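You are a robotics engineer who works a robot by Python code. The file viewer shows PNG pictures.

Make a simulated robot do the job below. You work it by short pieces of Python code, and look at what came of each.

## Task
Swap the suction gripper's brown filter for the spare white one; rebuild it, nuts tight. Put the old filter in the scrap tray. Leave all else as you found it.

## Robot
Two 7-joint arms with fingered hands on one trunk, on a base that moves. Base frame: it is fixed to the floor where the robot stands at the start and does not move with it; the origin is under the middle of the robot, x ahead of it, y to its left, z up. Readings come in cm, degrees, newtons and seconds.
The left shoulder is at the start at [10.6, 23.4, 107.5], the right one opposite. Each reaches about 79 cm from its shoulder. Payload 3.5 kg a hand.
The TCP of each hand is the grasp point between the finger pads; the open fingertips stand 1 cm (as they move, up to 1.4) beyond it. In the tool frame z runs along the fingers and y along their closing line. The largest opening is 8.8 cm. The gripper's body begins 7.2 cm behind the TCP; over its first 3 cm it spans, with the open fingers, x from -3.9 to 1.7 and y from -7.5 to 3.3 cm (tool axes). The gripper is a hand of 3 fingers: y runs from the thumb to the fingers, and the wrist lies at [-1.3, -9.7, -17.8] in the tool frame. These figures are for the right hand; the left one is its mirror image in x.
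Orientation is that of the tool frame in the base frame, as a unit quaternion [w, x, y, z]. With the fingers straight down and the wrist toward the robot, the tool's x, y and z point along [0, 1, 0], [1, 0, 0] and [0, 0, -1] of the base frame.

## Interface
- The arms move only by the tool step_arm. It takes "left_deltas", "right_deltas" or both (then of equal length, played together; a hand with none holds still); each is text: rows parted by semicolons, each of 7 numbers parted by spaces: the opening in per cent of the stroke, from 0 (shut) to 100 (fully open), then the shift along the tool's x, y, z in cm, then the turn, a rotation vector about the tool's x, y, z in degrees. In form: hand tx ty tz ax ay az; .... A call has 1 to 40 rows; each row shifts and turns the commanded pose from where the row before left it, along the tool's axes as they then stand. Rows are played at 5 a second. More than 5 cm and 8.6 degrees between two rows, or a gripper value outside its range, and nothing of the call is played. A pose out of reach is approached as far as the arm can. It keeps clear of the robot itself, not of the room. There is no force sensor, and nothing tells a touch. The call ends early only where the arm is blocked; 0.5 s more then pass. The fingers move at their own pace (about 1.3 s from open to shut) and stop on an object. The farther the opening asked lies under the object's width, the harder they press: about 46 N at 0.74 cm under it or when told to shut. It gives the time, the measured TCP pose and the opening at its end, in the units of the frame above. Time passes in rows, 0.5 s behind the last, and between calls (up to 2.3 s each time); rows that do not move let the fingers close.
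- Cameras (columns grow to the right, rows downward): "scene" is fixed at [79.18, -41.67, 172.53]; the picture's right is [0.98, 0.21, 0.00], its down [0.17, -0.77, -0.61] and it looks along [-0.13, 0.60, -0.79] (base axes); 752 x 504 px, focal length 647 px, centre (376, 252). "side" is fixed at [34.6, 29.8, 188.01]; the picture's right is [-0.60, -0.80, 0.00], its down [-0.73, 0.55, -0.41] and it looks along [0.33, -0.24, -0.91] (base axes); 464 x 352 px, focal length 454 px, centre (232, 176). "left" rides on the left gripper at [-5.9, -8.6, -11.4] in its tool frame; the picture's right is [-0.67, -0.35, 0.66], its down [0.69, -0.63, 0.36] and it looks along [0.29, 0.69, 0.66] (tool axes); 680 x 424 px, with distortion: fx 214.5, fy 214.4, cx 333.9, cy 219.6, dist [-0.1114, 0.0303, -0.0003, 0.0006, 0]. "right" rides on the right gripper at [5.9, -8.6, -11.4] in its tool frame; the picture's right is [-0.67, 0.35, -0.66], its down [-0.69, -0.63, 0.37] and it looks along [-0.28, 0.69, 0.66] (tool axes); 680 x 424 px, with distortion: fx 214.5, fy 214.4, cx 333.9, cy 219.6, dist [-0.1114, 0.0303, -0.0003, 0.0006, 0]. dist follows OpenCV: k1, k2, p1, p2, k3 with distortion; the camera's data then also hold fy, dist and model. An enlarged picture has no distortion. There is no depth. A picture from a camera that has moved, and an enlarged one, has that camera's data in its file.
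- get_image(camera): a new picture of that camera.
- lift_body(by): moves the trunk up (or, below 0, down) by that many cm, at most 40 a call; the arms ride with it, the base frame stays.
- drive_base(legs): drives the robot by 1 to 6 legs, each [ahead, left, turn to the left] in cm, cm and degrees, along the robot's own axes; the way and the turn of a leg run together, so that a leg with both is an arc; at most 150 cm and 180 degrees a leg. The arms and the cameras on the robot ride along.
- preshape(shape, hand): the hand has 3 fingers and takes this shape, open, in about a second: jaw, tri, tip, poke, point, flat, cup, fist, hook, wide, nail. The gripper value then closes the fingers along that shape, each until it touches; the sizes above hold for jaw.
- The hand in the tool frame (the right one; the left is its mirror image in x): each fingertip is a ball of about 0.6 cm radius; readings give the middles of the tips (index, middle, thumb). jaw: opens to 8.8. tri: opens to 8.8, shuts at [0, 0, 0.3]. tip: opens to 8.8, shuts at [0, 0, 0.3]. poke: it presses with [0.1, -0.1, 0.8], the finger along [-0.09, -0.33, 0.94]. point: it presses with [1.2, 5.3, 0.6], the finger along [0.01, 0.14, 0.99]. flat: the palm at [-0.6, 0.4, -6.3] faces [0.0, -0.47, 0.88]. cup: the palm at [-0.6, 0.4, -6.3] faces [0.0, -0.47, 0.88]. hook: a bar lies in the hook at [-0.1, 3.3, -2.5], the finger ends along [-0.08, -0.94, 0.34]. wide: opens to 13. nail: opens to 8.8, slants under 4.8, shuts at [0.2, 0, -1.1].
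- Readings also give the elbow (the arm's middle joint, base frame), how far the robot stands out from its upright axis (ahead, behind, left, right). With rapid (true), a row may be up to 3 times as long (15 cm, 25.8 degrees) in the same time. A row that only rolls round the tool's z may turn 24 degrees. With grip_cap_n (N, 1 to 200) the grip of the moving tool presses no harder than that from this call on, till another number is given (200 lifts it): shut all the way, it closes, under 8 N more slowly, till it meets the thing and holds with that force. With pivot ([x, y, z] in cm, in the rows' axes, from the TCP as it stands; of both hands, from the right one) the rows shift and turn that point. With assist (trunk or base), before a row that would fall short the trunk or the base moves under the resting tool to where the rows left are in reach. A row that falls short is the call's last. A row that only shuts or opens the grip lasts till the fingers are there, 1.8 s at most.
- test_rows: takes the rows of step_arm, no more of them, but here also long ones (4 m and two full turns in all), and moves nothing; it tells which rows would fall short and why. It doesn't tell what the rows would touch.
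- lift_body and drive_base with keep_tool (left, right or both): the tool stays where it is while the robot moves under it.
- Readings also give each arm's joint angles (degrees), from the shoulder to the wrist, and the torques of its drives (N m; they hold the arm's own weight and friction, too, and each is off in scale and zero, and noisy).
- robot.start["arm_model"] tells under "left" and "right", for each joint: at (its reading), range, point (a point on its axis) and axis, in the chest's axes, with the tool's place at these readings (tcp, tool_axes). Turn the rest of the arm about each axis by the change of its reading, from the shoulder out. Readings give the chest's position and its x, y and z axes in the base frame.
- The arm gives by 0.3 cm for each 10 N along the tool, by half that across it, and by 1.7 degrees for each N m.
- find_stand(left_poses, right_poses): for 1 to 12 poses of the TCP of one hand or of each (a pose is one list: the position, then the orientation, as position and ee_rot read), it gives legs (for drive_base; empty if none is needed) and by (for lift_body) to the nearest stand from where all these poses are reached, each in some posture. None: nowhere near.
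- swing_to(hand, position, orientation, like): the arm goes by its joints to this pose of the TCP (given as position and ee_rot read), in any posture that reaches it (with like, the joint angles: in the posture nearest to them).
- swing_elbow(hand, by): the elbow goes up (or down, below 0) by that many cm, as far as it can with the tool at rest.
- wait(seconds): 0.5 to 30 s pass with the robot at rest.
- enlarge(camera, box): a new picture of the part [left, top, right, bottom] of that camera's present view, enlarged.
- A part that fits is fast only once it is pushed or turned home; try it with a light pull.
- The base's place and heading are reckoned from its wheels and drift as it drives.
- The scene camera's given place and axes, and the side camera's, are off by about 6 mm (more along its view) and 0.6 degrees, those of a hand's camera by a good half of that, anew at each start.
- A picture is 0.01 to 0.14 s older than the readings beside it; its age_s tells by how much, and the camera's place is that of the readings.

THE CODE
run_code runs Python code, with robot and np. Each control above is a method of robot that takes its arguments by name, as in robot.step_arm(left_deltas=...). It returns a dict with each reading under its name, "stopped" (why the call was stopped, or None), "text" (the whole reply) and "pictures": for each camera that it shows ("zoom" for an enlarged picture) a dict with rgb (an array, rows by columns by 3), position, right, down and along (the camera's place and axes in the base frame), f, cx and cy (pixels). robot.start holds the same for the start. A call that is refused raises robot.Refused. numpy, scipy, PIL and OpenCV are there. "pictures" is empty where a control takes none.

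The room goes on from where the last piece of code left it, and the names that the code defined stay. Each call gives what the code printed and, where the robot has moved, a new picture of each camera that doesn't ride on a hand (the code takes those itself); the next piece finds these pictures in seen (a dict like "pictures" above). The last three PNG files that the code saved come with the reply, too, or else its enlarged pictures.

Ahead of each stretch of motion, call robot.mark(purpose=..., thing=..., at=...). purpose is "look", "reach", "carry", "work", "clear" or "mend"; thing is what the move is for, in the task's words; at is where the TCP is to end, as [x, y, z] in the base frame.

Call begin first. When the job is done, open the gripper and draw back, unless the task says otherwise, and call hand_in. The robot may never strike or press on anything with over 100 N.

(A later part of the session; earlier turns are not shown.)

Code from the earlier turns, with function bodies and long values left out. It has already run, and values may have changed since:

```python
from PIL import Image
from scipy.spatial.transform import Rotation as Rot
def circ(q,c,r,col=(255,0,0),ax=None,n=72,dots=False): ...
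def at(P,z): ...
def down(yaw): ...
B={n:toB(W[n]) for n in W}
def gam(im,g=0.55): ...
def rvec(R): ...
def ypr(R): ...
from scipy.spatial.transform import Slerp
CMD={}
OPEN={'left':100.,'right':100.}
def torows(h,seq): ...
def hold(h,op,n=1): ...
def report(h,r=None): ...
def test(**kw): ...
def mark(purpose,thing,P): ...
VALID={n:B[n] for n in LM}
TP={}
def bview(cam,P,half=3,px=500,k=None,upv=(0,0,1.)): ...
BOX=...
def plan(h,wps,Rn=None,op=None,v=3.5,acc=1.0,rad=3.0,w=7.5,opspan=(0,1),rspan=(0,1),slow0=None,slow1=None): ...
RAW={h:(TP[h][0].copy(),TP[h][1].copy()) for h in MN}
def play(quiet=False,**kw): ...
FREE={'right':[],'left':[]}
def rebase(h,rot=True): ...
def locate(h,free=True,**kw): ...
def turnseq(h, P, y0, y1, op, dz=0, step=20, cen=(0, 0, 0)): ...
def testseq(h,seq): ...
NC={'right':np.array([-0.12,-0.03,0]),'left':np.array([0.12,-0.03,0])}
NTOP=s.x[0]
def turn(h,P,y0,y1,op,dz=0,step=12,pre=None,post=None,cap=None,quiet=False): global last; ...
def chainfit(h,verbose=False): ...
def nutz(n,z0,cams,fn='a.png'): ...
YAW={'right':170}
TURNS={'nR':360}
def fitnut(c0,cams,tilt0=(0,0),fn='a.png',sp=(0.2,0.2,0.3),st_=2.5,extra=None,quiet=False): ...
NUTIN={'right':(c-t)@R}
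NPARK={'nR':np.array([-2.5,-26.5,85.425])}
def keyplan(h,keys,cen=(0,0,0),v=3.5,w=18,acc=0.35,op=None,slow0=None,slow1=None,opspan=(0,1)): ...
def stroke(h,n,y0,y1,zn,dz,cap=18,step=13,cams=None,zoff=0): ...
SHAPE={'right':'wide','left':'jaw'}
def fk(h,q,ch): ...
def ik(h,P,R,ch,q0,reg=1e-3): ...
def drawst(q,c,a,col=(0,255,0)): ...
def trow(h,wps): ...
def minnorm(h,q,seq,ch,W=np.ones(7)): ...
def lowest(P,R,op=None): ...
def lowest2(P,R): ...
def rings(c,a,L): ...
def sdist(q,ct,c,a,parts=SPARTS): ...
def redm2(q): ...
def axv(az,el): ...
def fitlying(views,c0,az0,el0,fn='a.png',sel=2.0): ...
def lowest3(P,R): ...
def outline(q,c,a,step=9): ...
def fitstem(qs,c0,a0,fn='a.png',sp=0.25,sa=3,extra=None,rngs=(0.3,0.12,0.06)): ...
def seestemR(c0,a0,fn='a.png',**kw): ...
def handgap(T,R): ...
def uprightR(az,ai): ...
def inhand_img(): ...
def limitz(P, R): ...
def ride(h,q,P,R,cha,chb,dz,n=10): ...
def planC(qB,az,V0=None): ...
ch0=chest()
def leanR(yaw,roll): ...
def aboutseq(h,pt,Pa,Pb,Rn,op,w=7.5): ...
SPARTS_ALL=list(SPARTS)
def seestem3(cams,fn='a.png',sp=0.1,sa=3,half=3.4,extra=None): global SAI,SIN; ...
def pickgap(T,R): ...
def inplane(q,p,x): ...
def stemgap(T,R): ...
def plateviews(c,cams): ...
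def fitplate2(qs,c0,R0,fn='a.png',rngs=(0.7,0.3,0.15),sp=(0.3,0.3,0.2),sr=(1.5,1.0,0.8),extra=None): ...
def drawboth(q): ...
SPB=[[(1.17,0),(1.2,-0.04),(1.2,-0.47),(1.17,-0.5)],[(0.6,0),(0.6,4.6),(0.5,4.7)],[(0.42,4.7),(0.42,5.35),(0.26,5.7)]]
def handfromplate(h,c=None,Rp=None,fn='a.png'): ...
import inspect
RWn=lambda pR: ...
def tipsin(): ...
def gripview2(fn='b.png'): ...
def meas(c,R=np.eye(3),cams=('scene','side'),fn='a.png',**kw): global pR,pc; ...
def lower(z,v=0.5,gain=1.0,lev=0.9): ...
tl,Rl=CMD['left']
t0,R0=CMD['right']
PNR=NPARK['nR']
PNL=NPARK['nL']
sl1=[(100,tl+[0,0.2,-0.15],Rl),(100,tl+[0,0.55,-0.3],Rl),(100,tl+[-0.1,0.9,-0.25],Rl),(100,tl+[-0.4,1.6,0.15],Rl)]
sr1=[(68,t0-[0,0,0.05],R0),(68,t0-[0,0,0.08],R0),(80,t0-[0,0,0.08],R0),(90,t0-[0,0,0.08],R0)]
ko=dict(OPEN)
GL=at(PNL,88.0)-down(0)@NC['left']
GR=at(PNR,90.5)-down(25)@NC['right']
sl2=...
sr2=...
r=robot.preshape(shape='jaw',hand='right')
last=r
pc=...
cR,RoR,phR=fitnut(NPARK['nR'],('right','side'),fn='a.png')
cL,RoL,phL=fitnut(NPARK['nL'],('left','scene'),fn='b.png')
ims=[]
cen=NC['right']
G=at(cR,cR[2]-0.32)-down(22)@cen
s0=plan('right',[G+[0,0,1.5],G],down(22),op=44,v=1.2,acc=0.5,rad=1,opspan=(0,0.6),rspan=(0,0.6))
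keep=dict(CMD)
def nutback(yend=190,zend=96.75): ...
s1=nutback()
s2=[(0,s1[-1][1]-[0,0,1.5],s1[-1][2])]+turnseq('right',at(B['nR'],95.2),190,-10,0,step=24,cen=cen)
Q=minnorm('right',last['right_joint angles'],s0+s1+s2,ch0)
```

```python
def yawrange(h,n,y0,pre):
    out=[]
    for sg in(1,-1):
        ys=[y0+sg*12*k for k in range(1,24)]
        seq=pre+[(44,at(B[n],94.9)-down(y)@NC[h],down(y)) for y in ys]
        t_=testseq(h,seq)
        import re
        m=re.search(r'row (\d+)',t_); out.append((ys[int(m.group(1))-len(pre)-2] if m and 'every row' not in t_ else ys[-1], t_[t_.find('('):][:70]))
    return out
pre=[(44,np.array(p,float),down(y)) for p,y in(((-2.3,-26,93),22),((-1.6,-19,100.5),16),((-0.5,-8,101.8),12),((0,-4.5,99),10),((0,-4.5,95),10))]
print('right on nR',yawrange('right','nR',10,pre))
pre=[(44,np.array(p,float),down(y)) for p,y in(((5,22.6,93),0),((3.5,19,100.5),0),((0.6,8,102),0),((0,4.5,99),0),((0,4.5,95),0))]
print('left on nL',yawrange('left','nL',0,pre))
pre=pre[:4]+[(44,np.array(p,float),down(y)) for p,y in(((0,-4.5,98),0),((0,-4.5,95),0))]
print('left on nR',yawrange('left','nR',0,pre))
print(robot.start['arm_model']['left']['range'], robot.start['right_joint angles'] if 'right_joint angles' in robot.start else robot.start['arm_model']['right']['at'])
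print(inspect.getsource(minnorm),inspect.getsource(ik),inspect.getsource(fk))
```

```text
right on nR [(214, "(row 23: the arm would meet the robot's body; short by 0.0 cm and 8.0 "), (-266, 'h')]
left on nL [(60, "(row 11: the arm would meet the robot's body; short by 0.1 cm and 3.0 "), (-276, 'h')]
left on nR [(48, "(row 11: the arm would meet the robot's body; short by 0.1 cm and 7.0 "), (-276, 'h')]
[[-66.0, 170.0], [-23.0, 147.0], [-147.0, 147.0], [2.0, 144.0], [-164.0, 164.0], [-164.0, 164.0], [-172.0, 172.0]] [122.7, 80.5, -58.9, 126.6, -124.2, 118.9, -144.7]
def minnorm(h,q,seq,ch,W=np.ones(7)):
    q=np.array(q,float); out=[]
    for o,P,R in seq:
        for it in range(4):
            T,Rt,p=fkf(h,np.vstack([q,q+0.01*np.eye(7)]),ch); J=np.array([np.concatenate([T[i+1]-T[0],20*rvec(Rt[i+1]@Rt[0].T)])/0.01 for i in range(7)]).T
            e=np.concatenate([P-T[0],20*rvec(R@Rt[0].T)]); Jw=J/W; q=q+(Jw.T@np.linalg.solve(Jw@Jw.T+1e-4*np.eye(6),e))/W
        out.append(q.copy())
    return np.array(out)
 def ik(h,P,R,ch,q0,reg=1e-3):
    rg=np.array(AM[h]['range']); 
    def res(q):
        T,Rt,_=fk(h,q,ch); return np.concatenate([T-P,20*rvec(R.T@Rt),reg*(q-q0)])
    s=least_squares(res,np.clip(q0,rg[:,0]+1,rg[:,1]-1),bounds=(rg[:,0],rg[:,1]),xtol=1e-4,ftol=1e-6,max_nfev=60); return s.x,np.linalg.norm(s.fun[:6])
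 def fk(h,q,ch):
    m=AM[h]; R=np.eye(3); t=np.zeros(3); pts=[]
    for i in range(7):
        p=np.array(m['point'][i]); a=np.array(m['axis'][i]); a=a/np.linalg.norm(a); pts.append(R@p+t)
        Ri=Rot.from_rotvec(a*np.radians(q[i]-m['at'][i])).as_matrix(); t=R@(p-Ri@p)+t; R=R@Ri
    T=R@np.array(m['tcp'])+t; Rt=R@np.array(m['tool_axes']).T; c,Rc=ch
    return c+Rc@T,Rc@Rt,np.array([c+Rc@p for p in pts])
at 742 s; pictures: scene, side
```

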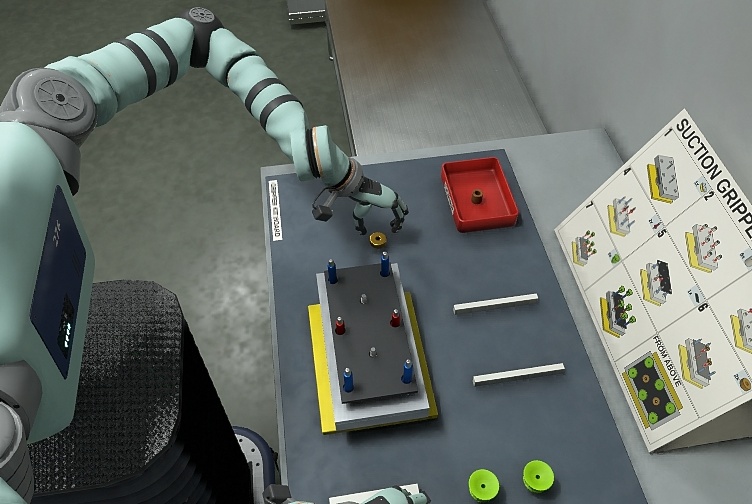

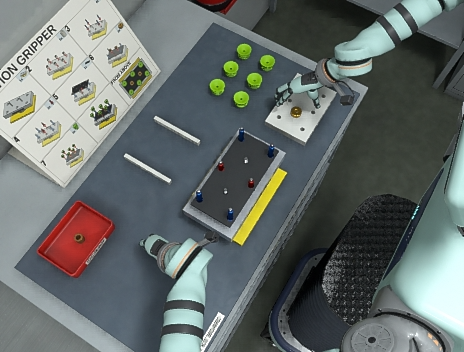

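```python
pre=[(44,np.array(p,float),down(y)) for p,y in(((-2.3,-26,93),22),((-1.6,-19,100.5),16),((-0.5,-8,101.8),12),((0,-4.5,99),10),((0,-4.5,95),10))]
def ring(h,n,ys,z=94.9): return [(44,at(B[n],z)-down(y)@NC[h],down(y)) for y in ys]
for ys in (np.arange(-2,-270,-12), list(np.arange(30,191,20))+list(np.arange(170,-40,-20)), list(np.arange(30,191,20))+list(np.arange(170,-200,-20))):
    r=robot.test_rows(right_deltas=torows('right',pre+ring('right','nR',ys))); print(r['text'][:400]); print({k:v for k,v in r.items() if k not in('text','pictures')})
keep=dict(CMD); CMD['right']=(G,down(22))
for zz in (96.8,96.5):
    s1=keyplan('right',[(0,0,0,22),(-2.3,-26,93,22),(-1.6,-19,100.5,16),(-0.5,-8,101.5,12),(0,-4.6,98.5,15),(0,-4.5,zz+.1,40),(0,-4.5,zz,120),(0,-4.5,zz,190)],cen=cen,op=0,slow0=(0.8,0.6))
    CMD.update(keep); print(zz,len(s1),testseq('right',[s0[-1]]+s1)); CMD['right']=(G,down(22))
CMD.update(keep)
```

```text
every row is in reach
right fingertips at the last pose, as now bent (base frame): [[66.0, 3.9, 93.7], [67.2, 4.6, 93.6], [70.7, -4.8, 93.9]]
{'stopped': None, 'every row is in reach': '', 'right fingertips at the last pose, as now bent (base frame)': [[66.0, 3.9, 93.7], [67.2, 4.6, 93.6], [70.7, -4.8, 93.9]]}
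every row is in reach
right fingertips at the last pose, as now bent (base frame): [[73.7, -0.4, 93.7], [73.5, -1.8, 93.6], [63.8, 0.6, 93.9]]
{'stopped': None, 'every row is in reach': '', 'right fingertips at the last pose, as now bent (base frame)': [[73.7, -0.4, 93.7], [73.5, -1.8, 93.6], [63.8, 0.6, 93.9]]}
every row is in reach
right fingertips at the last pose, as now bent (base frame): [[64.0, -1.9, 93.7], [63.6, -0.5, 93.6], [73.6, 0.5, 93.9]]
{'stopped': None, 'every row is in reach': '', 'right fingertips at the last pose, as now bent (base frame)': [[64.0, -1.9, 93.7], [63.6, -0.5, 93.6], [73.6, 0.5, 93.9]]}
96.8 26 every row is in reach
96.5 26 every row is in reach
at 742 s; pictures: scene, side
```

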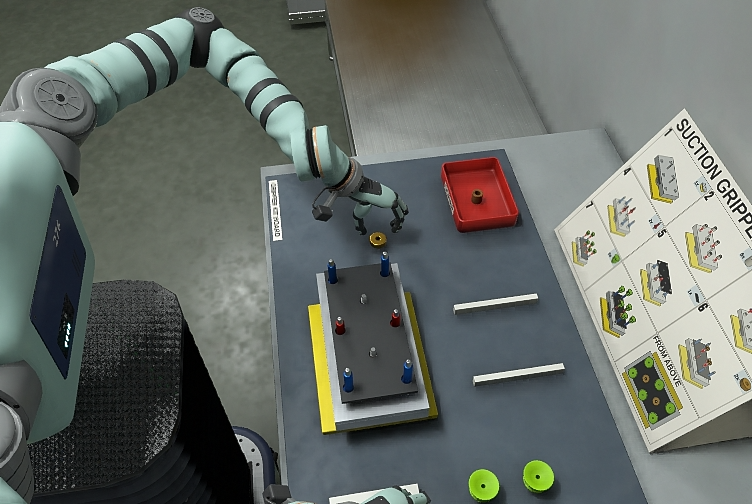

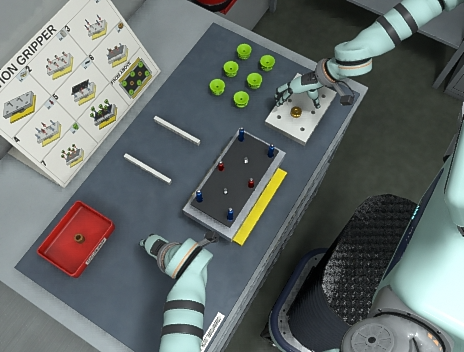

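```python
def showring(h,n,pre,ys,z=94.9):
    dense=[]; p0,R0=CMD[h]
    for o,P,R in pre:
        for f in np.linspace(0,1,6)[1:]: dense.append((o,p0+(P-p0)*f,Slerp([0,1],Rot.from_matrix([R0,R]))(f).as_matrix()))
        p0,R0=P,R
    Q=minnorm(h,last[h+'_joint angles'],dense+ring(h,n,ys,z),ch0)[len(dense):]
    for y,q_ in list(zip(ys,Q))[::4]:
        T,Rt,p=fk(h,q_,ch0); print(int(y),np.round(q_,0),'elbow',p[3].round(0),'wrist',p[5].round(0))
showring('right','nR',pre,np.arange(10,-271,-5)); print()
showring('right','nR',pre,np.arange(10,200,5)); print()
preL=[(44,np.array(p,float),down(y)) for p,y in(((5,22.6,93),0),((3.5,19,100.5),0),((0.6,8,102),0),((0,4.5,99),0),((0,4.5,95),0))]
showring('left','nL',preL,np.arange(0,-271,-5)); print(ch0[0])
```

```text
10 [ 100.   45.  -97.  120. -154.   80. -103.] elbow [-11. -34. 124.] wrist [ -9.  -7. 113.]
-10 [ 103.   39.  -98.  117. -154.   96.  -92.] elbow [-10. -30. 124.] wrist [-10.  -4. 113.]
-30 [ 104.   33.  -97.  110. -150.  109.  -83.] elbow [ -9. -27. 124.] wrist [ -9.  -1. 113.]
-50 [ 104.   28.  -96.  102. -146.  120.  -75.] elbow [ -9. -24. 124.] wrist [ -7.   2. 113.]
-70 [ 104.   24.  -95.   92. -142.  129.  -68.] elbow [ -9. -22. 123.] wrist [ -4.   4. 113.]
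-90 [ 102.   21.  -94.   83. -138.  136.  -61.] elbow [ -9. -21. 122.] wrist [ -1.   5. 113.]
-110 [ 100.   19.  -92.   74. -135.  143.  -53.] elbow [ -9. -20. 120.] wrist [  2.   5. 113.]
-130 [  97.   18.  -87.   66. -133.  148.  -43.] elbow [ -9. -21. 119.] wrist [  5.   4. 113.]
-150 [  92.   19.  -80.   62. -133.  151.  -29.] elbow [ -9. -22. 117.] wrist [  8.   1. 113.]
-170 [  85.   21.  -68.   62. -135.  151.  -10.] elbow [ -9. -24. 114.] wrist [  9.  -2. 113.]
-190 [  76.   22.  -53.   66. -138.  148.   12.] elbow [-10. -26. 110.] wrist [ 10.  -5. 113.]
-210 [  67.   21.  -39.   73. -144.  144.   34.] elbow [-12. -27. 106.] wrist [  9.  -8. 113.]
-230 [  59.   19.  -27.   81. -151.  140.   55.] elbow [-14. -28. 102.] wrist [  7. -11. 113.]
-250 [  51.   16.  -18.   91. -160.  136.   74.] elbow [-16. -28.  99.] wrist [  4. -13. 113.]
-270 [  45.   12.  -13.  100. -171.  133.   92.] elbow [-19. -27.  96.] wrist [  1. -14. 113.]

10 [ 100.   45.  -97.  120. -154.   80. -103.] elbow [-11. -34. 124.] wrist [ -9.  -7. 113.]
30 [  98.   51.  -97.  120. -147.   62. -118.] elbow [-12. -37. 124.] wrist [ -8. -10. 113.]
50 [  99.   54.  -99.  117. -130.   43. -140.] elbow [-12. -38. 124.] wrist [ -5. -13. 113.]
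70 [ 102.   54. -103.  110.  -96.   30. -182.] elbow [-13. -38. 125.] wrist [ -2. -14. 113.]
90 [  95.   52.  -94.  102.  -73.   43. -229.] elbow [-12. -38. 123.] wrist [  1. -14. 113.]
110 [  92.   48.  -90.   92.  -67.   61. -261.] elbow [-11. -36. 121.] wrist [  4. -13. 113.]
130 [  94.   42.  -90.   82.  -67.   78. -288.] elbow [-10. -33. 120.] wrist [  7. -11. 113.]
150 [  96.   35.  -94.   73.  -70.   94. -313.] elbow [ -9. -29. 121.] wrist [  9.  -8. 113.]
170 [ 100.   28.  -99.   66.  -75.  108. -337.] elbow [ -9. -25. 122.] wrist [ 10.  -5. 113.]
190 [ 104.   22. -105.   62.  -81.  118. -360.] elbow [ -9. -22. 122.] wrist [  9.  -2. 113.]

0 [  81.   43.  -75.  120.   78. -108.  130.] elbow [-11.  34. 115.] wrist [-10.   6. 113.]
-20 [ 76.  48. -71. 122.  71. -91. 100.] elbow [-12.  37. 114.] wrist [ -9.   9. 113.]
-40 [ 73.  52. -69. 120.  73. -73.  69.] elbow [-14.  39. 114.] wrist [ -7.  12. 113.]
-60 [ 73.  54. -68. 114.  86. -61.  35.] elbow [-14.  40. 114.] wrist [ -4.  13. 113.]
-80 [ 73.  53. -66. 107. 106. -61.   2.] elbow [-14.  40. 114.] wrist [ -1.  14. 113.]
-100 [ 73.  49. -64.  98. 124. -73. -23.] elbow [-13.  38. 113.] wrist [  3.  14. 113.]
-120 [ 75.  43. -63.  88. 138. -88. -40.] elbow [-11.  35. 113.] wrist [  6.  12. 113.]
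-140 [  78.   37.  -65.   79.  149. -105.  -52.] elbow [-10.  32. 113.] wrist [  8.  10. 113.]
-160 [  82.   32.  -68.   71.  158. -121.  -62.] elbow [ -9.  29. 114.] wrist [  9.   7. 113.]
-180 [  86.   26.  -72.   66.  166. -135.  -70.] elbow [ -9.  25. 115.] wrist [ 10.   3. 113.]
-200 [  89.   23.  -76.   64.  171. -148.  -78.] elbow [ -8.  23. 116.] wrist [  9.   0. 113.]
-220 [  91.   21.  -79.   66.  173. -157.  -85.] elbow [ -8.  22. 116.] wrist [  7.  -3. 113.]
-240 [  92.   20.  -80.   72.  172. -166.  -92.] elbow [ -8.  21. 117.] wrist [  4.  -4. 113.]
-260 [  91.   21.  -79.   80.  169. -174.  -99.] elbow [ -8.  22. 116.] wrist [  1.  -5. 113.]
[-44.438  -0.364 117.601]
at 742 s; pictures: none, as the robot has not moved
```

```python
mark('reach','right nut',G)
r=play(right=s0+[(0,G,down(22))],grip_cap_n=15)
t,R=locate('right',free=False); c,Ro,ph=fitnut(cR,('right','side'),st_=4,fn='p1.png'); NUTIN['right']=(c-t)@R; print(NUTIN['right'].round(2))
assert abs(NUTIN['right'][0]+0.12)<0.25 and abs(NUTIN['right'][2]+0.32)<0.25 and Ro[2,2]>0.995
zend=97.1+NUTIN['right'][2]
s1=keyplan('right',[(0,0,0,22),(-2.25,-26.2,93,22),(-1.6,-19,100.3,22),(-0.5,-8.5,101.5,22),(0,-4.7,99.5,26),(0,-4.5,zend,28)],cen=NUTIN['right']*[1,1,0],op=0,slow0=(0.6,0.7),slow1=(0.8,0.7))
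tst=test(right=s1); print(len(s1),tst); assert tst=='ok'
mark('carry','right nut',at(B['nR'],95.3))
r=play(right=s1); print(r['right_joint angles'])
def seenut(h,cams,free=True,fn='a.png'):
    t,R=locate(h,free=free); c,Ro,ph=fitnut(t+R@NUTIN[h],cams,st_=4,fn=fn); NUTIN[h]=(c-t)@R; bot=c-Ro[:,2]*1.64; print('   in hand',NUTIN[h].round(2),'foot',bot.round(2)); return c,Ro,bot
st=seenut('right',('right','side','scene'))
```

```text
right t=744.6 pos [ -2.43 -26.36  86.7 ] err [-0.11  0.03 -0.04] ypr [22.06 -0.4  -0.44] w 2.27 tips [[0.47, 1.58, 0.3], [-1.1, 1.55, 0.32], [0.01, -1.94, 0.25]] 
  right see: 3/4 pts 25/27 edges rms 0.48 sd 0.008 tcp [ -2.33 -26.38  86.84] [22.03 -0.36 -0.15] vs read [ 0.1  -0.03  0.14] vs cmd [-0.01  0.    0.1 ]
  nut fit: top [ -2.299 -26.54   87.098] tilt [-1.9  0. ] angle 6.1 [119, 172]
[-0.16 -0.03 -0.26]
14 ok
right t=748.2 pos [-0.17 -4.24 96.91] err [-0.12  0.1   0.07] ypr [27.87 -0.36 -0.27] w 2.02 tips [[0.58, 1.65, 0.37], [-1.1, 1.55, 0.32], [0.14, -1.8, 0.19]] 
[99.8, 51.4, -95.3, 122.1, -147.0, 66.0, -117.3]
  right see: 4/5 pts 13/14 edges rms 0.74 sd 0.016 tcp [-0.11 -4.29 96.85] [27.76 -0.43 -0.26] vs read [ 0.06 -0.05 -0.06] vs cmd [-0.06  0.05  0.  ]
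  nut fit: top [-0.023 -4.443 97.135] tilt [-3.1  2. ] angle 9.8 [119, 126, 142]
   in hand [-0.17  0.01 -0.29] foot [-0.08 -4.53 95.5 ]
at 748 s; pictures: scene, side, p1.png, a.png
```

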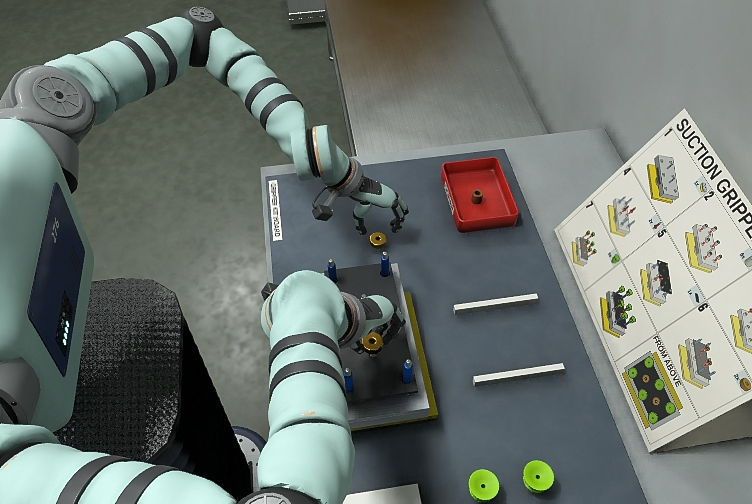

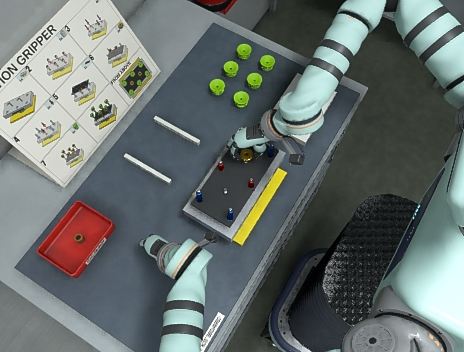

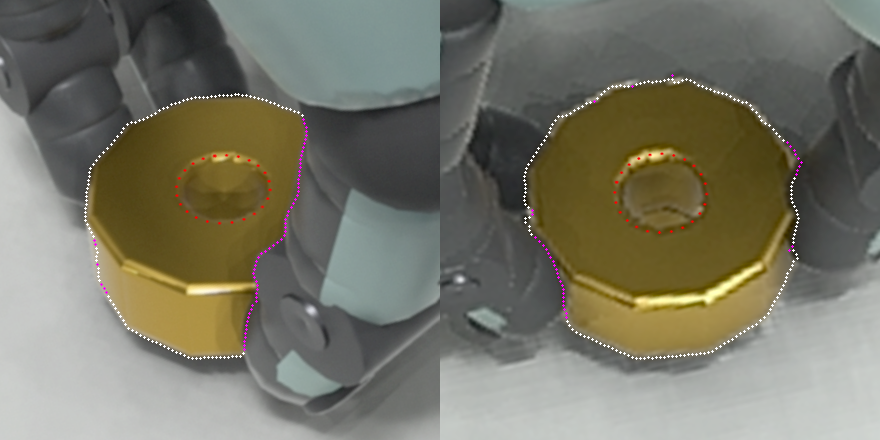

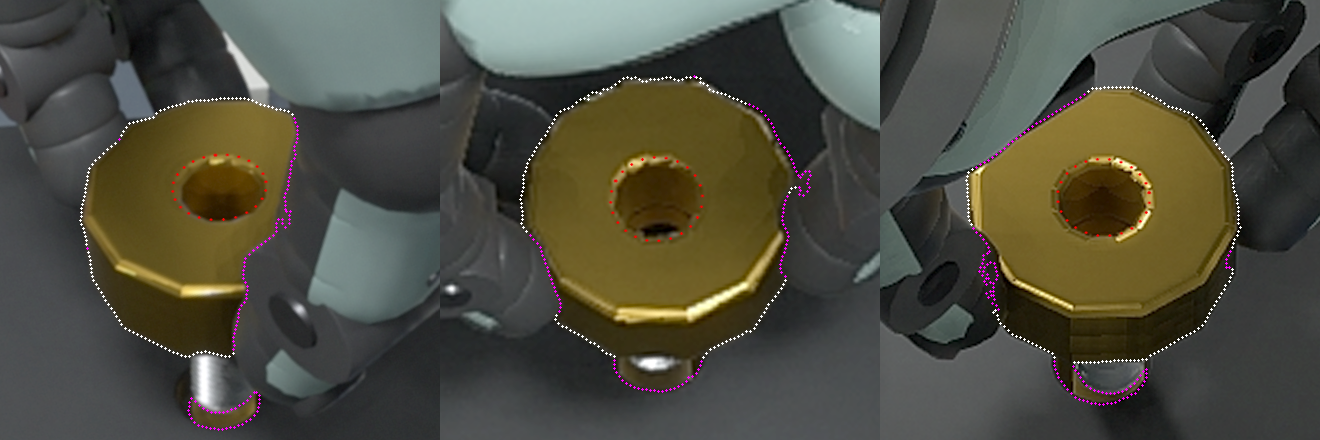

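```python
c,Ro,bot=st; mid=bot+Ro[:,2]*0.4; d=np.array([-mid[0],-4.5-mid[1],NTOP+0.42-c[2]]); t0,R0=CMD['right']
r=play(right=plan('right',[t0+d*[1,1,0.15],t0+d],v=0.4,acc=0.3,rad=0.1))
st=seenut('right',('right','side','scene'),free=False); print('up',st[0][2]-NTOP)
```

```text
right t=749.6 pos [-0.05 -4.15 95.38] err [-0.07  0.18  0.17] ypr [27.87 -0.47 -0.31] w 2.04 tips [[0.6, 1.54, 0.27], [-1.1, 1.55, 0.32], [-0.05, -1.75, 0.15]] 
  right see: 3/4 pts 11/13 edges rms 0.57 sd 0.016 tcp [-0.04 -4.3  95.26] [27.73 -0.49 -0.25] vs read [ 0.01 -0.15 -0.12] vs cmd [-0.06  0.04  0.05]
  nut fit: top [ 0.031 -4.47  95.567] tilt [-2.3  1. ] angle 10.5 [120, 136, 143]
   in hand [-0.19 -0.02 -0.3 ] foot [ 0.   -4.53 93.93]
up 0.48917652182589677
at 750 s; pictures: scene, side, a.png
```

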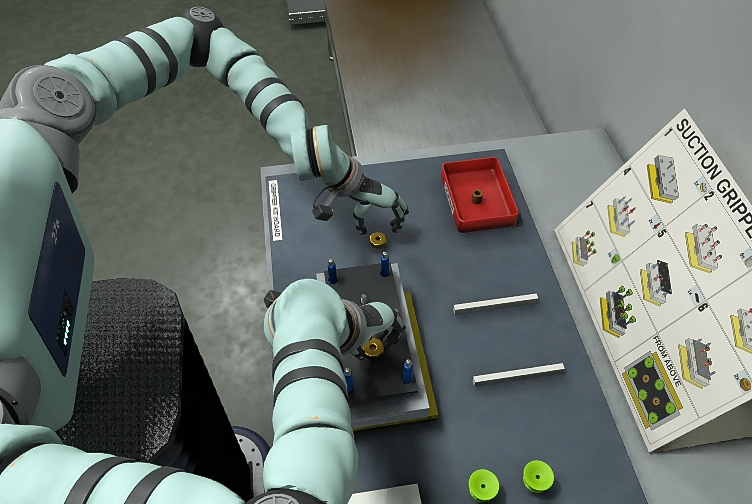

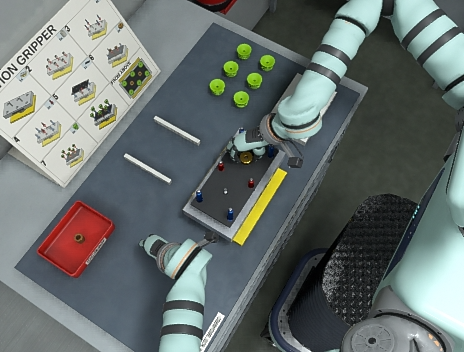

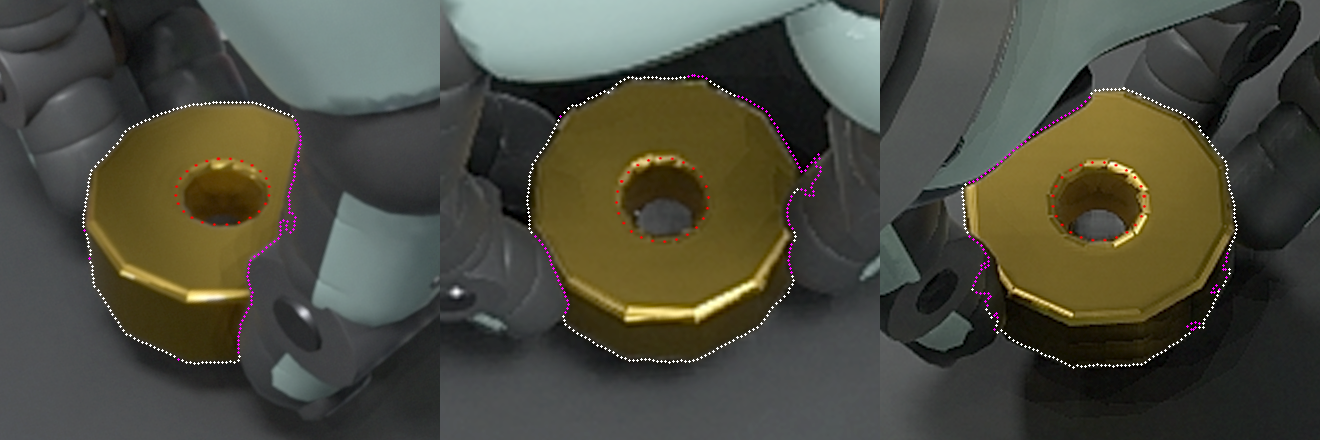

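```python
NC['right']=np.array([-0.15,-0.02,0]); h='right'; rebase(h); cen=NC[h]
ax=CMD[h][0]+CMD[h][1]@cen; P=at(B['nR'],ax[2]+0.1); print(ax.round(2))
back=turnseq(h,P,ypr(CMD[h][1])[0],198,0,step=18,cen=cen); d=ax-P; tilt=rvec(CMD[h][1]@down(ypr(CMD[h][1])[0]).T)
back=[(o,p+d*max(0,1-(i+1)/4),R) for i,(o,p,R) in enumerate(back)]
print(np.degrees(tilt).round(2),testseq(h,back+turnseq(h,P,198,-12,0,-0.27,13,cen)))
mark('work','right nut',at(B['nR'],94.76))
r=turn(h,P,198,-12,0,dz=-0.27,step=13,pre=back,cap=16); YAW[h]=-12; TIGHT={'nR':210,'nL':0}; print(r['right_joint angles'])
locate(h,free=False); z=nutz('nR',NTOP+0.42,('right','side','scene'))
```

```text
[-0.2  -4.42 95.77]
[ 0.03 -0.16  4.34] every row is in reach
right t=756.8 pos [ 0.52 -4.33 95.67] err [0.47 0.03 0.07] ypr [-11.68   0.06  -0.56] w 1.11 tips [[0.55, 1.08, 0.42], [-1.07, 1.24, 0.24], [0.27, 0.48, -0.51]] 
[118.9, 34.3, -113.7, 116.3, -139.9, 79.1, -74.8]
  right see: 4/4 pts 45/46 edges rms 0.59 sd 0.013 tcp [ 0.49 -4.35 95.66] [-11.56   0.02  -0.53] vs read [-0.02 -0.02 -0.02] vs cmd [0.44 0.01 0.06]
  nR up 0.446 angle 5.4 inl 300
at 757 s; pictures: scene, side, a.png
```

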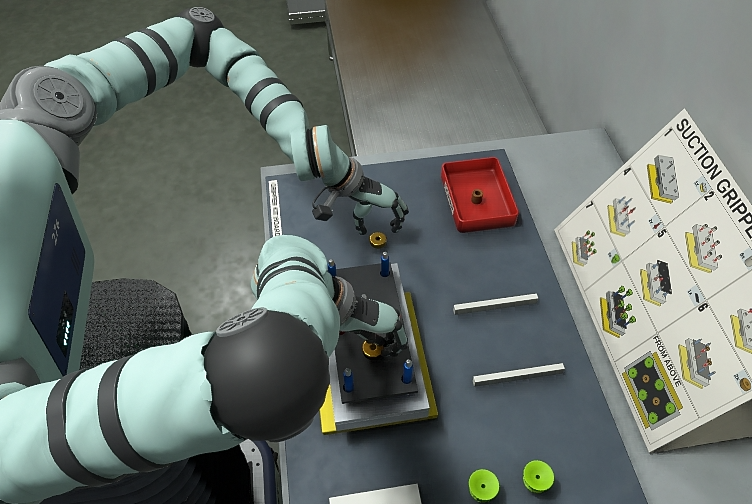

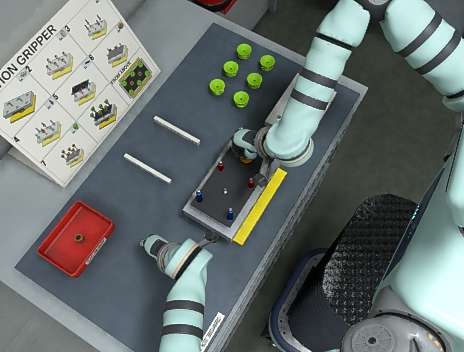

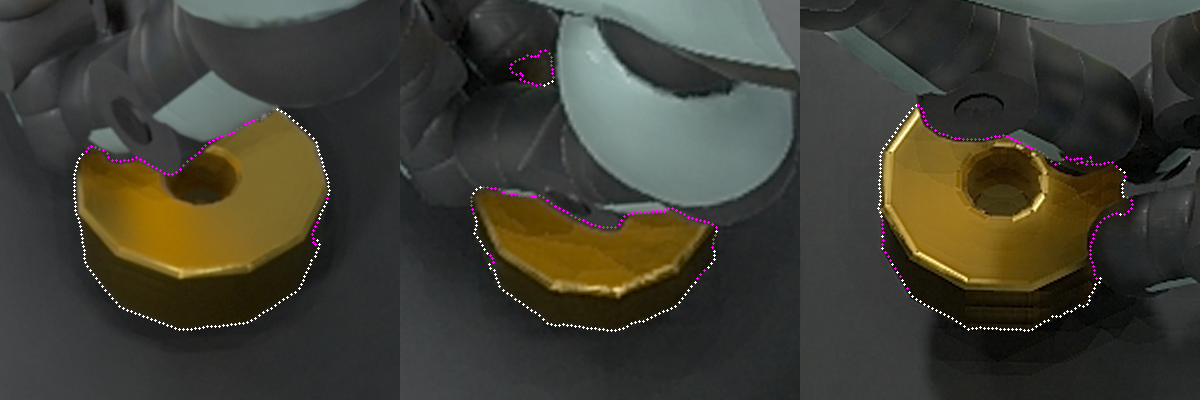

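```python
for h in('left','right'): print(h,np.abs(RAW[h][1].T@RAW[h][1]-np.eye(3)).max(),np.abs(CMD[h][1].T@CMD[h][1]-np.eye(3)).max(),np.abs(TP[h][1].T@TP[h][1]-np.eye(3)).max())
def orth(R):
    U,S_,Vt=np.linalg.svd(R); return U@Vt
def rebase(h,rot=True):
    RAW[h]=(RAW[h][0],orth(RAW[h][1])) if np.abs(RAW[h][1].T@RAW[h][1]-np.eye(3)).max()>1e-12 else RAW[h]
    t,R=chainfit(h) if FREE[h] else TP[h]; CMD[h]=(t.copy(),orth(R))
for h in('left','right'): CMD[h]=(CMD[h][0],orth(CMD[h][1])); RAW[h]=(CMD[h][0].copy(),CMD[h][1].copy()); FREE[h]=[]
mark('mend','right nut',CMD['right'][0])
r=play(right=hold('right',44)); print(r['right_joint angles'])
t,R=locate('right'); print('axis',(t+R@NC['right']).round(2))
c,Ro,ph=fitnut(at(B['nR'],z),('right','side','scene'),st_=4); print('up',c[2]-NTOP)
```

```text
left 3.834936590507709e-09 1.5407439555097887e-33 2.886579864025407e-15
right 0.9462085348383109 2.220446049250313e-16 1.9984014443252818e-15
right t=758.3 pos [ 0.16 -4.35 94.83] err [ 0.11  0.01 -0.77] ypr [-11.68  -0.43   0.38] w 5.69 tips [[0.45, 2.5, 0.32], [-0.99, 2.62, 0.33], [-0.12, -5.08, 0.02]] 
[118.3, 33.9, -113.7, 116.2, -139.6, 79.0, -74.9]
  right see: 2/2 pts 44/45 edges rms 0.56 sd 0.014 tcp [ 0.15 -4.33 95.02] [-11.72  -0.39   0.02] vs read [-0.01  0.02  0.19] vs cmd [ 0.1   0.02 -0.58]
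axis [ 0.1  -4.48 95.02]
  nut fit: top [ 0.031 -4.486 95.552] tilt [-1.6  0.5] angle 23.0 [133, 128, 193]
up 0.47441929760455537
at 759 s; pictures: scene, side, a.png
```

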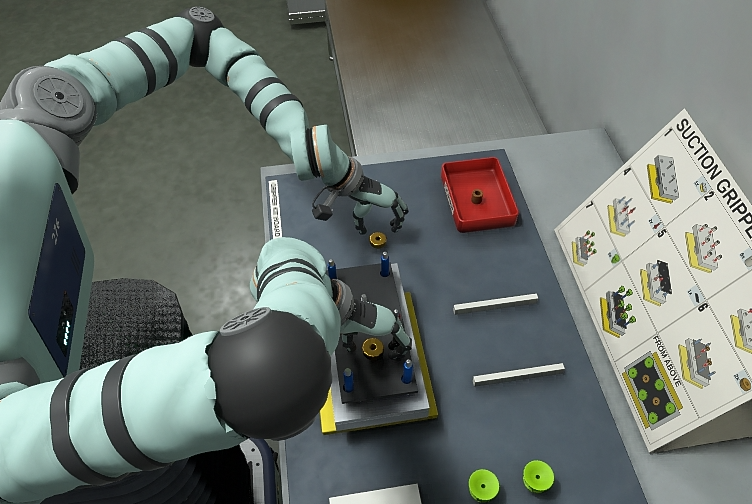

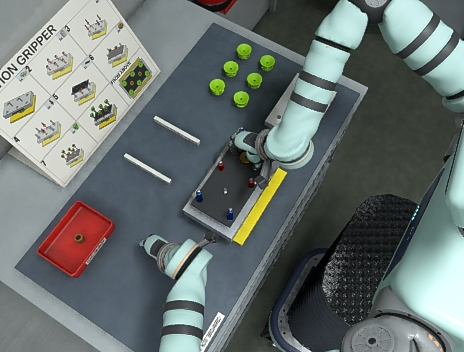

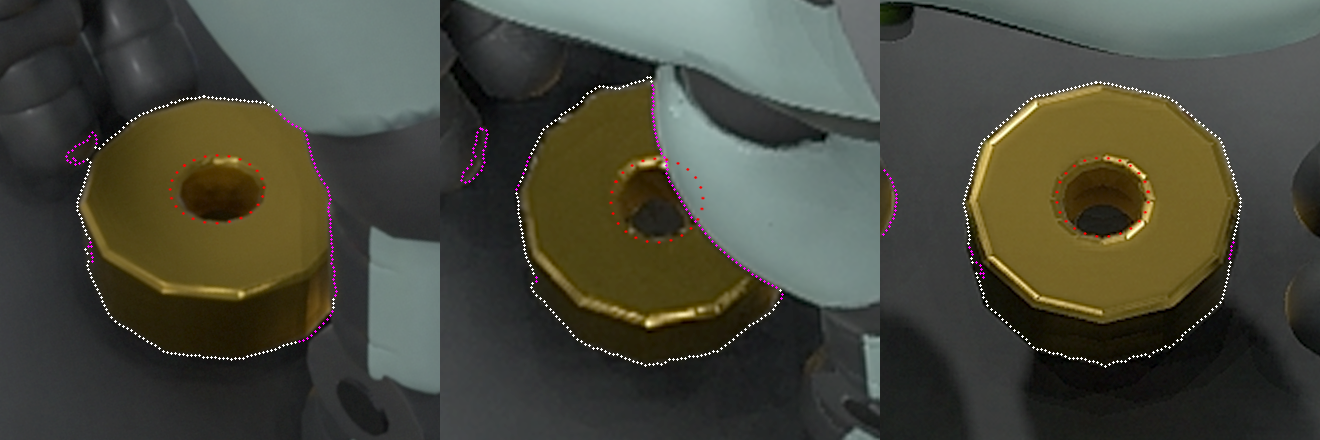

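```python
last=robot.wait(seconds=0.5); print(last['right_fingertips']); assert last['right_fingertips'][2][1]>-3.0
z=c[2]; NC['right']=np.array([-0.13,-0.03,0]); TURNS['nR']=0
mark('work','right nut',at(B['nR'],94.76))
z1=stroke('right','nR',196,-12,z,-0.16,cap=16,zoff=-0.1,cams=('right','scene','side')); print(z1-z,(TP['right'][0]+TP['right'][1]@NC['right']).round(2)); z=z1
```

```text
[[0.45, 2.5, 0.32], [-0.99, 2.62, 0.33], [0.03, -2.59, 0.3]]
right t=767.3 pos [ 0.08 -4.32 95.13] err [0.02 0.06 0.16] ypr [-12.     0.17  -0.16] w 2.02 tips [[0.57, 1.64, 0.39], [-0.95, 1.61, 0.32], [0.05, -1.7, 0.24]] 
   -208 [115.7, 35.1, -111.3, 116.8, -142.6, 82.3, -76.3]
  right see: 4/4 pts 44/45 edges rms 0.51 sd 0.013 tcp [ 0.05 -4.42 95.09] [-11.9    0.13  -0.11] vs read [-0.03 -0.1  -0.04] vs cmd [-0.01 -0.04  0.12]
  nR up 0.399 angle 27.4 inl 346
-0.07540889587905042 [-0.01 -4.54 95.09]
at 767 s; pictures: scene, side, a.png
```

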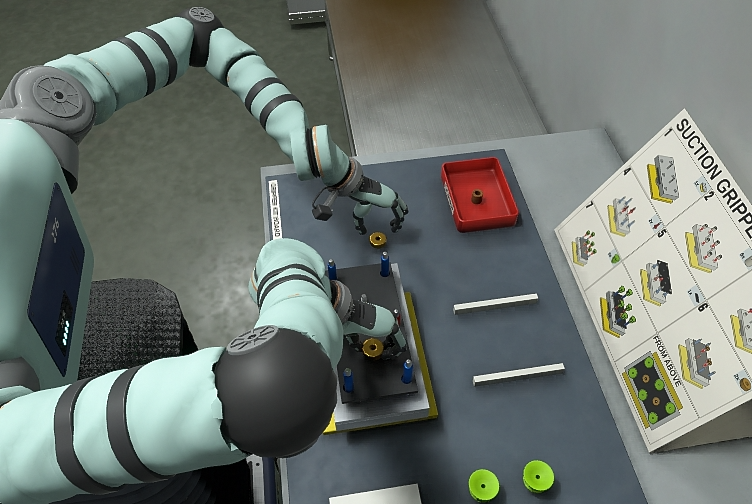

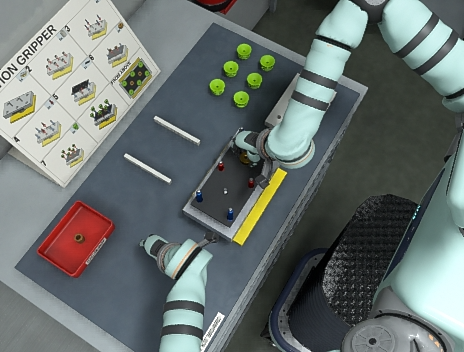

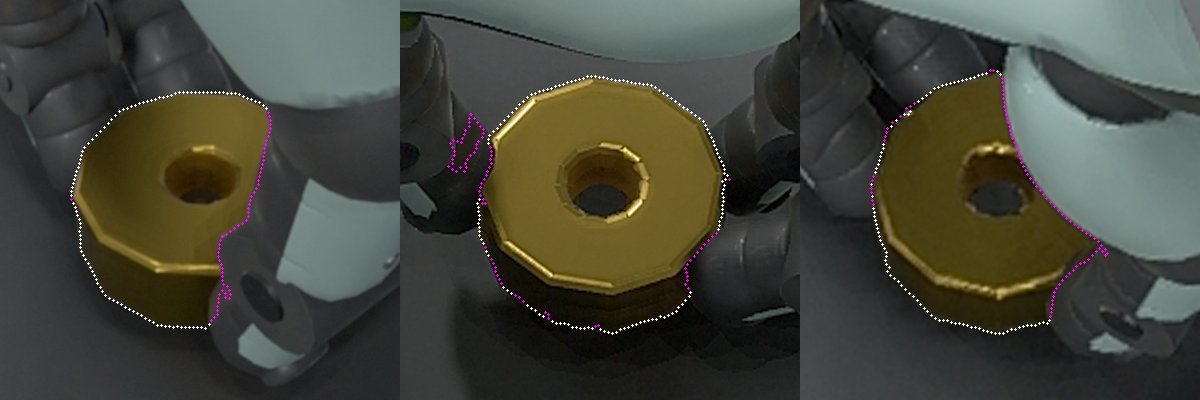

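```python
def gripok(h):
    T=np.array(last[h+'_fingertips']); return T[2,1]<-1.4 and T[0,1]>1.25 and T[1,1]>1.1
for i in range(4):
    z1=stroke('right','nR',196,-12,z,-0.11,cap=16,zoff=-0.06,cams=('right','scene','side')); dz_=z1-z; z=z1; print(round(dz_,3),(TP['right'][0]+TP['right'][1]@NC['right']).round(2))
    if not(-0.12<dz_<-0.03) or not gripok('right'): break
```

```text
right t=775.9 pos [-0.   -4.47 94.94] err [-0.06 -0.09 -0.05] ypr [-11.84   0.19   0.  ] w 1.97 tips [[0.77, 1.65, 0.42], [-0.91, 1.66, 0.3], [0.05, -1.7, 0.24]] 
   -416 [114.6, 35.1, -111.1, 116.8, -143.8, 82.7, -76.4]
  right see: 3/3 pts 46/47 edges rms 0.50 sd 0.013 tcp [-0.01 -4.45 94.99] [-11.69   0.15  -0.11] vs read [-0.01  0.02  0.05] vs cmd [-0.06 -0.08 -0.  ]
  nR up 0.325 angle 1.1 inl 347
-0.074 [-0.06 -4.58 94.99]
right t=784.7 pos [ 0.07 -4.31 94.85] err [ 0.01  0.06 -0.06] ypr [-11.76   0.34  -0.17] w 2.18 tips [[0.57, 1.53, 0.37], [-0.96, 1.71, 0.26], [-0.03, -1.81, 0.29]] 
   -624 [115.4, 35.5, -110.9, 117.3, -143.4, 82.7, -76.3]
  right see: 3/3 pts 44/45 edges rms 0.55 sd 0.014 tcp [ 0.02 -4.33 94.87] [-11.53   0.39  -0.14] vs read [-0.05 -0.01  0.02] vs cmd [-0.03  0.05 -0.05]
  nR up 0.253 angle 1.3 inl 348
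-0.072 [-0.03 -4.45 94.87]
right t=793.2 pos [ 0.1  -4.39 94.83] err [ 0.04 -0.01 -0.01] ypr [-12.     0.5   -0.18] w 2.13 tips [[0.63, 1.61, 0.3], [-0.87, 1.75, 0.22], [0.1, -1.82, 0.23]] 
   -832 [115.1, 35.5, -110.8, 117.3, -143.7, 83.1, -76.2]
  right see: 4/4 pts 43/44 edges rms 0.59 sd 0.013 tcp [ 0.02 -4.37 94.76] [-11.94   0.41  -0.2 ] vs read [-0.08  0.02 -0.07] vs cmd [-0.04  0.01 -0.08]
  nR up 0.177 angle 1.8 inl 332
-0.076 [-0.04 -4.49 94.76]
right t=801.5 pos [ 0.19 -4.34 94.73] err [ 0.13  0.04 -0.04] ypr [-11.84   0.42  -0.1 ] w 2.03 tips [[0.54, 1.56, 0.31], [-0.95, 1.57, 0.29], [0.04, -1.74, 0.16]] 
   -1040 [114.0, 35.4, -110.2, 116.7, -144.3, 83.6, -77.1]
  right see: 3/3 pts 43/44 edges rms 0.59 sd 0.014 tcp [ 0.05 -4.39 94.65] [-11.77   0.28  -0.08] vs read [-0.14 -0.05 -0.08] vs cmd [-0.01 -0.01 -0.11]
  nR up 0.105 angle 3.4 inl 324
-0.072 [-0.01 -4.51 94.65]
at 802 s; pictures: scene, side, a.png
```

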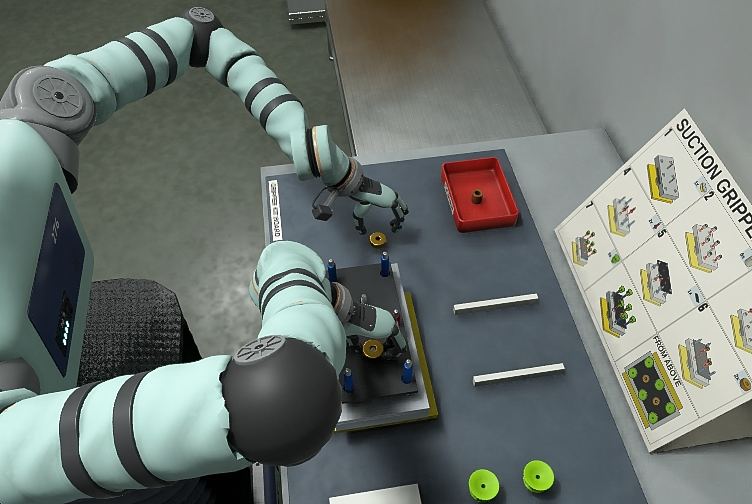

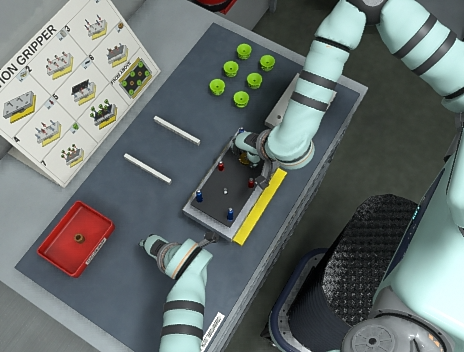

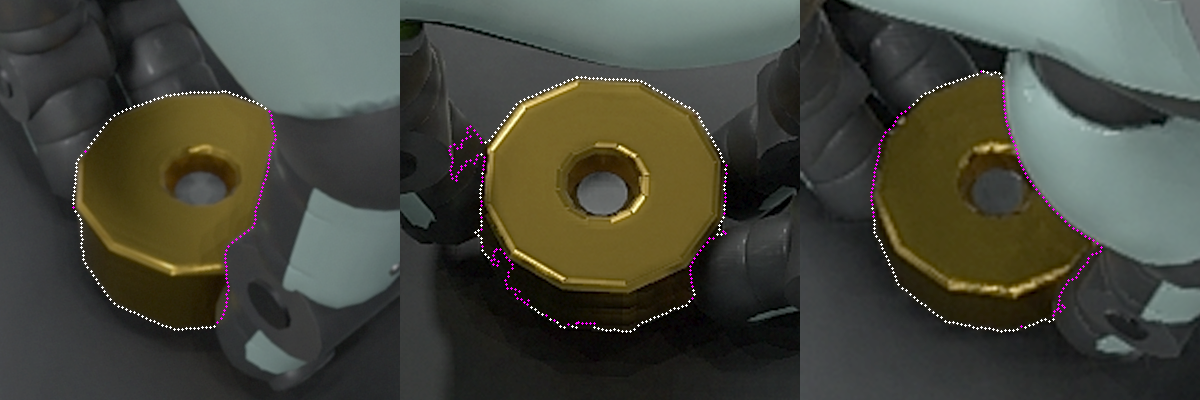

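```python
z1=stroke('right','nR',196,-12,z,-0.07,cap=18,zoff=-0.03,cams=('right','scene','side')); dz_=z1-z; z=z1; print(round(dz_,3),(TP['right'][0]+TP['right'][1]@NC['right']).round(2),last['right_joint torques'])
print(testseq('right',turnseq('right',at(B['nR'],94.75),-12,130,44,step=21,cen=NC['right'])+turnseq('right',at(B['nR'],94.75),130,-12,0,0,8,NC['right'])))
```

```text
right t=810.4 pos [ 0.2  -4.34 94.72] err [ 0.14  0.04 -0.04] ypr [-11.68   0.42  -0.1 ] w 2.0 tips [[0.62, 1.64, 0.32], [-0.95, 1.57, 0.29], [0.04, -1.74, 0.16]] 
   -1248 [114.0, 35.3, -110.7, 117.0, -144.6, 83.1, -76.5]
  right see: 2/3 pts 44/45 edges rms 0.53 sd 0.013 tcp [ 0.06 -4.38 94.64] [-11.62   0.4   -0.14] vs read [-0.14 -0.04 -0.08] vs cmd [-0.   -0.01 -0.12]
  nR up 0.037 angle 3.7 inl 321
-0.068 [-0.   -4.51 94.64] [12.22, 6.33, 3.39, -2.93, -0.26, 0.87, 0.04]
every row is in reach
at 811 s; pictures: scene, side, a.png
```

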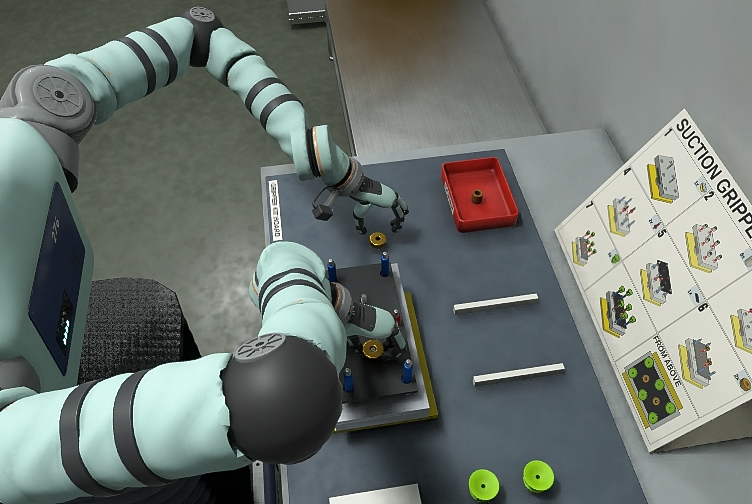

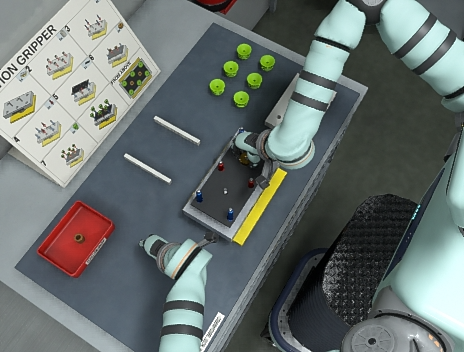

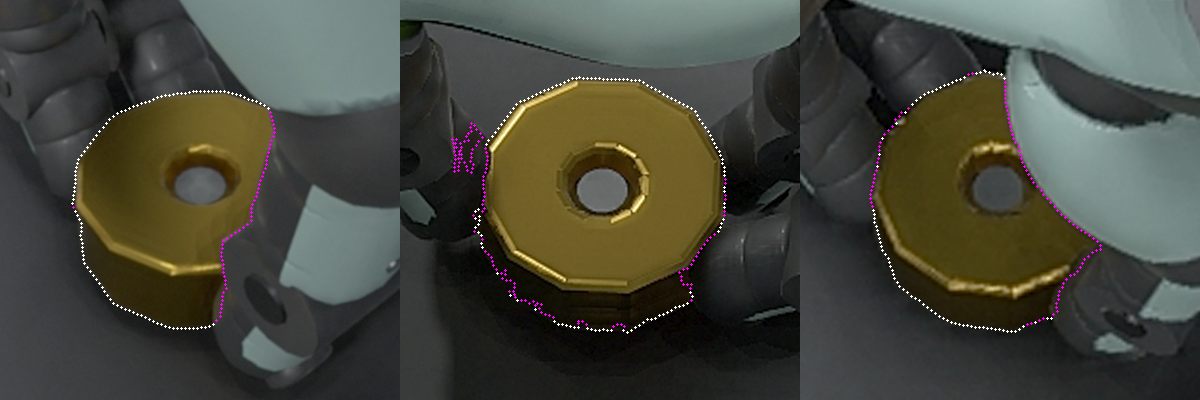

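```python
def nutza(n,z0,cams,fn='a.png'):
    import io,contextlib
    f=io.StringIO()
    with contextlib.redirect_stdout(f): zz=nutz(n,z0,cams,fn)
    s=f.getvalue(); print(s,end=''); return zz,float(s.split('angle')[1].split()[0])
def more(h,n,dy,cap,cams,fn='a.png'):
    P=CMD[h][0]+CMD[h][1]@NC[h]; y0=YAW[h]; k=int(np.ceil(abs(dy)/6))
    seq=[(0,P-down(y0+dy*(i+1)/k)@NC[h],down(y0+dy*(i+1)/k)) for i in range(k)]
    r=play(**{h:seq},grip_cap_n=cap); YAW[h]=y0+dy; print('   torques',r[h+'_joint torques'])
    locate(h,free=False); return nutza(n,NTOP,cams,fn)
z1=stroke('right','nR',126,36,z,-0.03,cap=28,step=10,zoff=0.0,cams=('right','scene','side')); print(last['right_joint torques'])
```

```text
right t=817.1 pos [-0.2  -4.17 94.64] err [-0.15  0.21 -0.12] ypr [36.67 -0.13 -0.29] w 1.7 tips [[0.53, 1.23, 0.3], [-0.82, 1.69, 0.28], [0.3, -1.58, 0.24]] 
   -1338 [112.2, 48.1, -114.7, 119.9, -145.7, 43.2, -104.6]
  right see: 2/3 pts 7/8 edges rms 0.73 sd 0.035 tcp [-0.23 -4.05 94.64] [36.63 -0.23 -0.16] vs read [-0.03  0.12  0.  ] vs cmd [-0.18  0.33 -0.12]
  nR up 0.039 angle 29.7 inl 272
[12.83, 10.01, 1.75, -6.39, -0.65, 2.26, -0.19]
at 817 s; pictures: scene, side, a.png
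```

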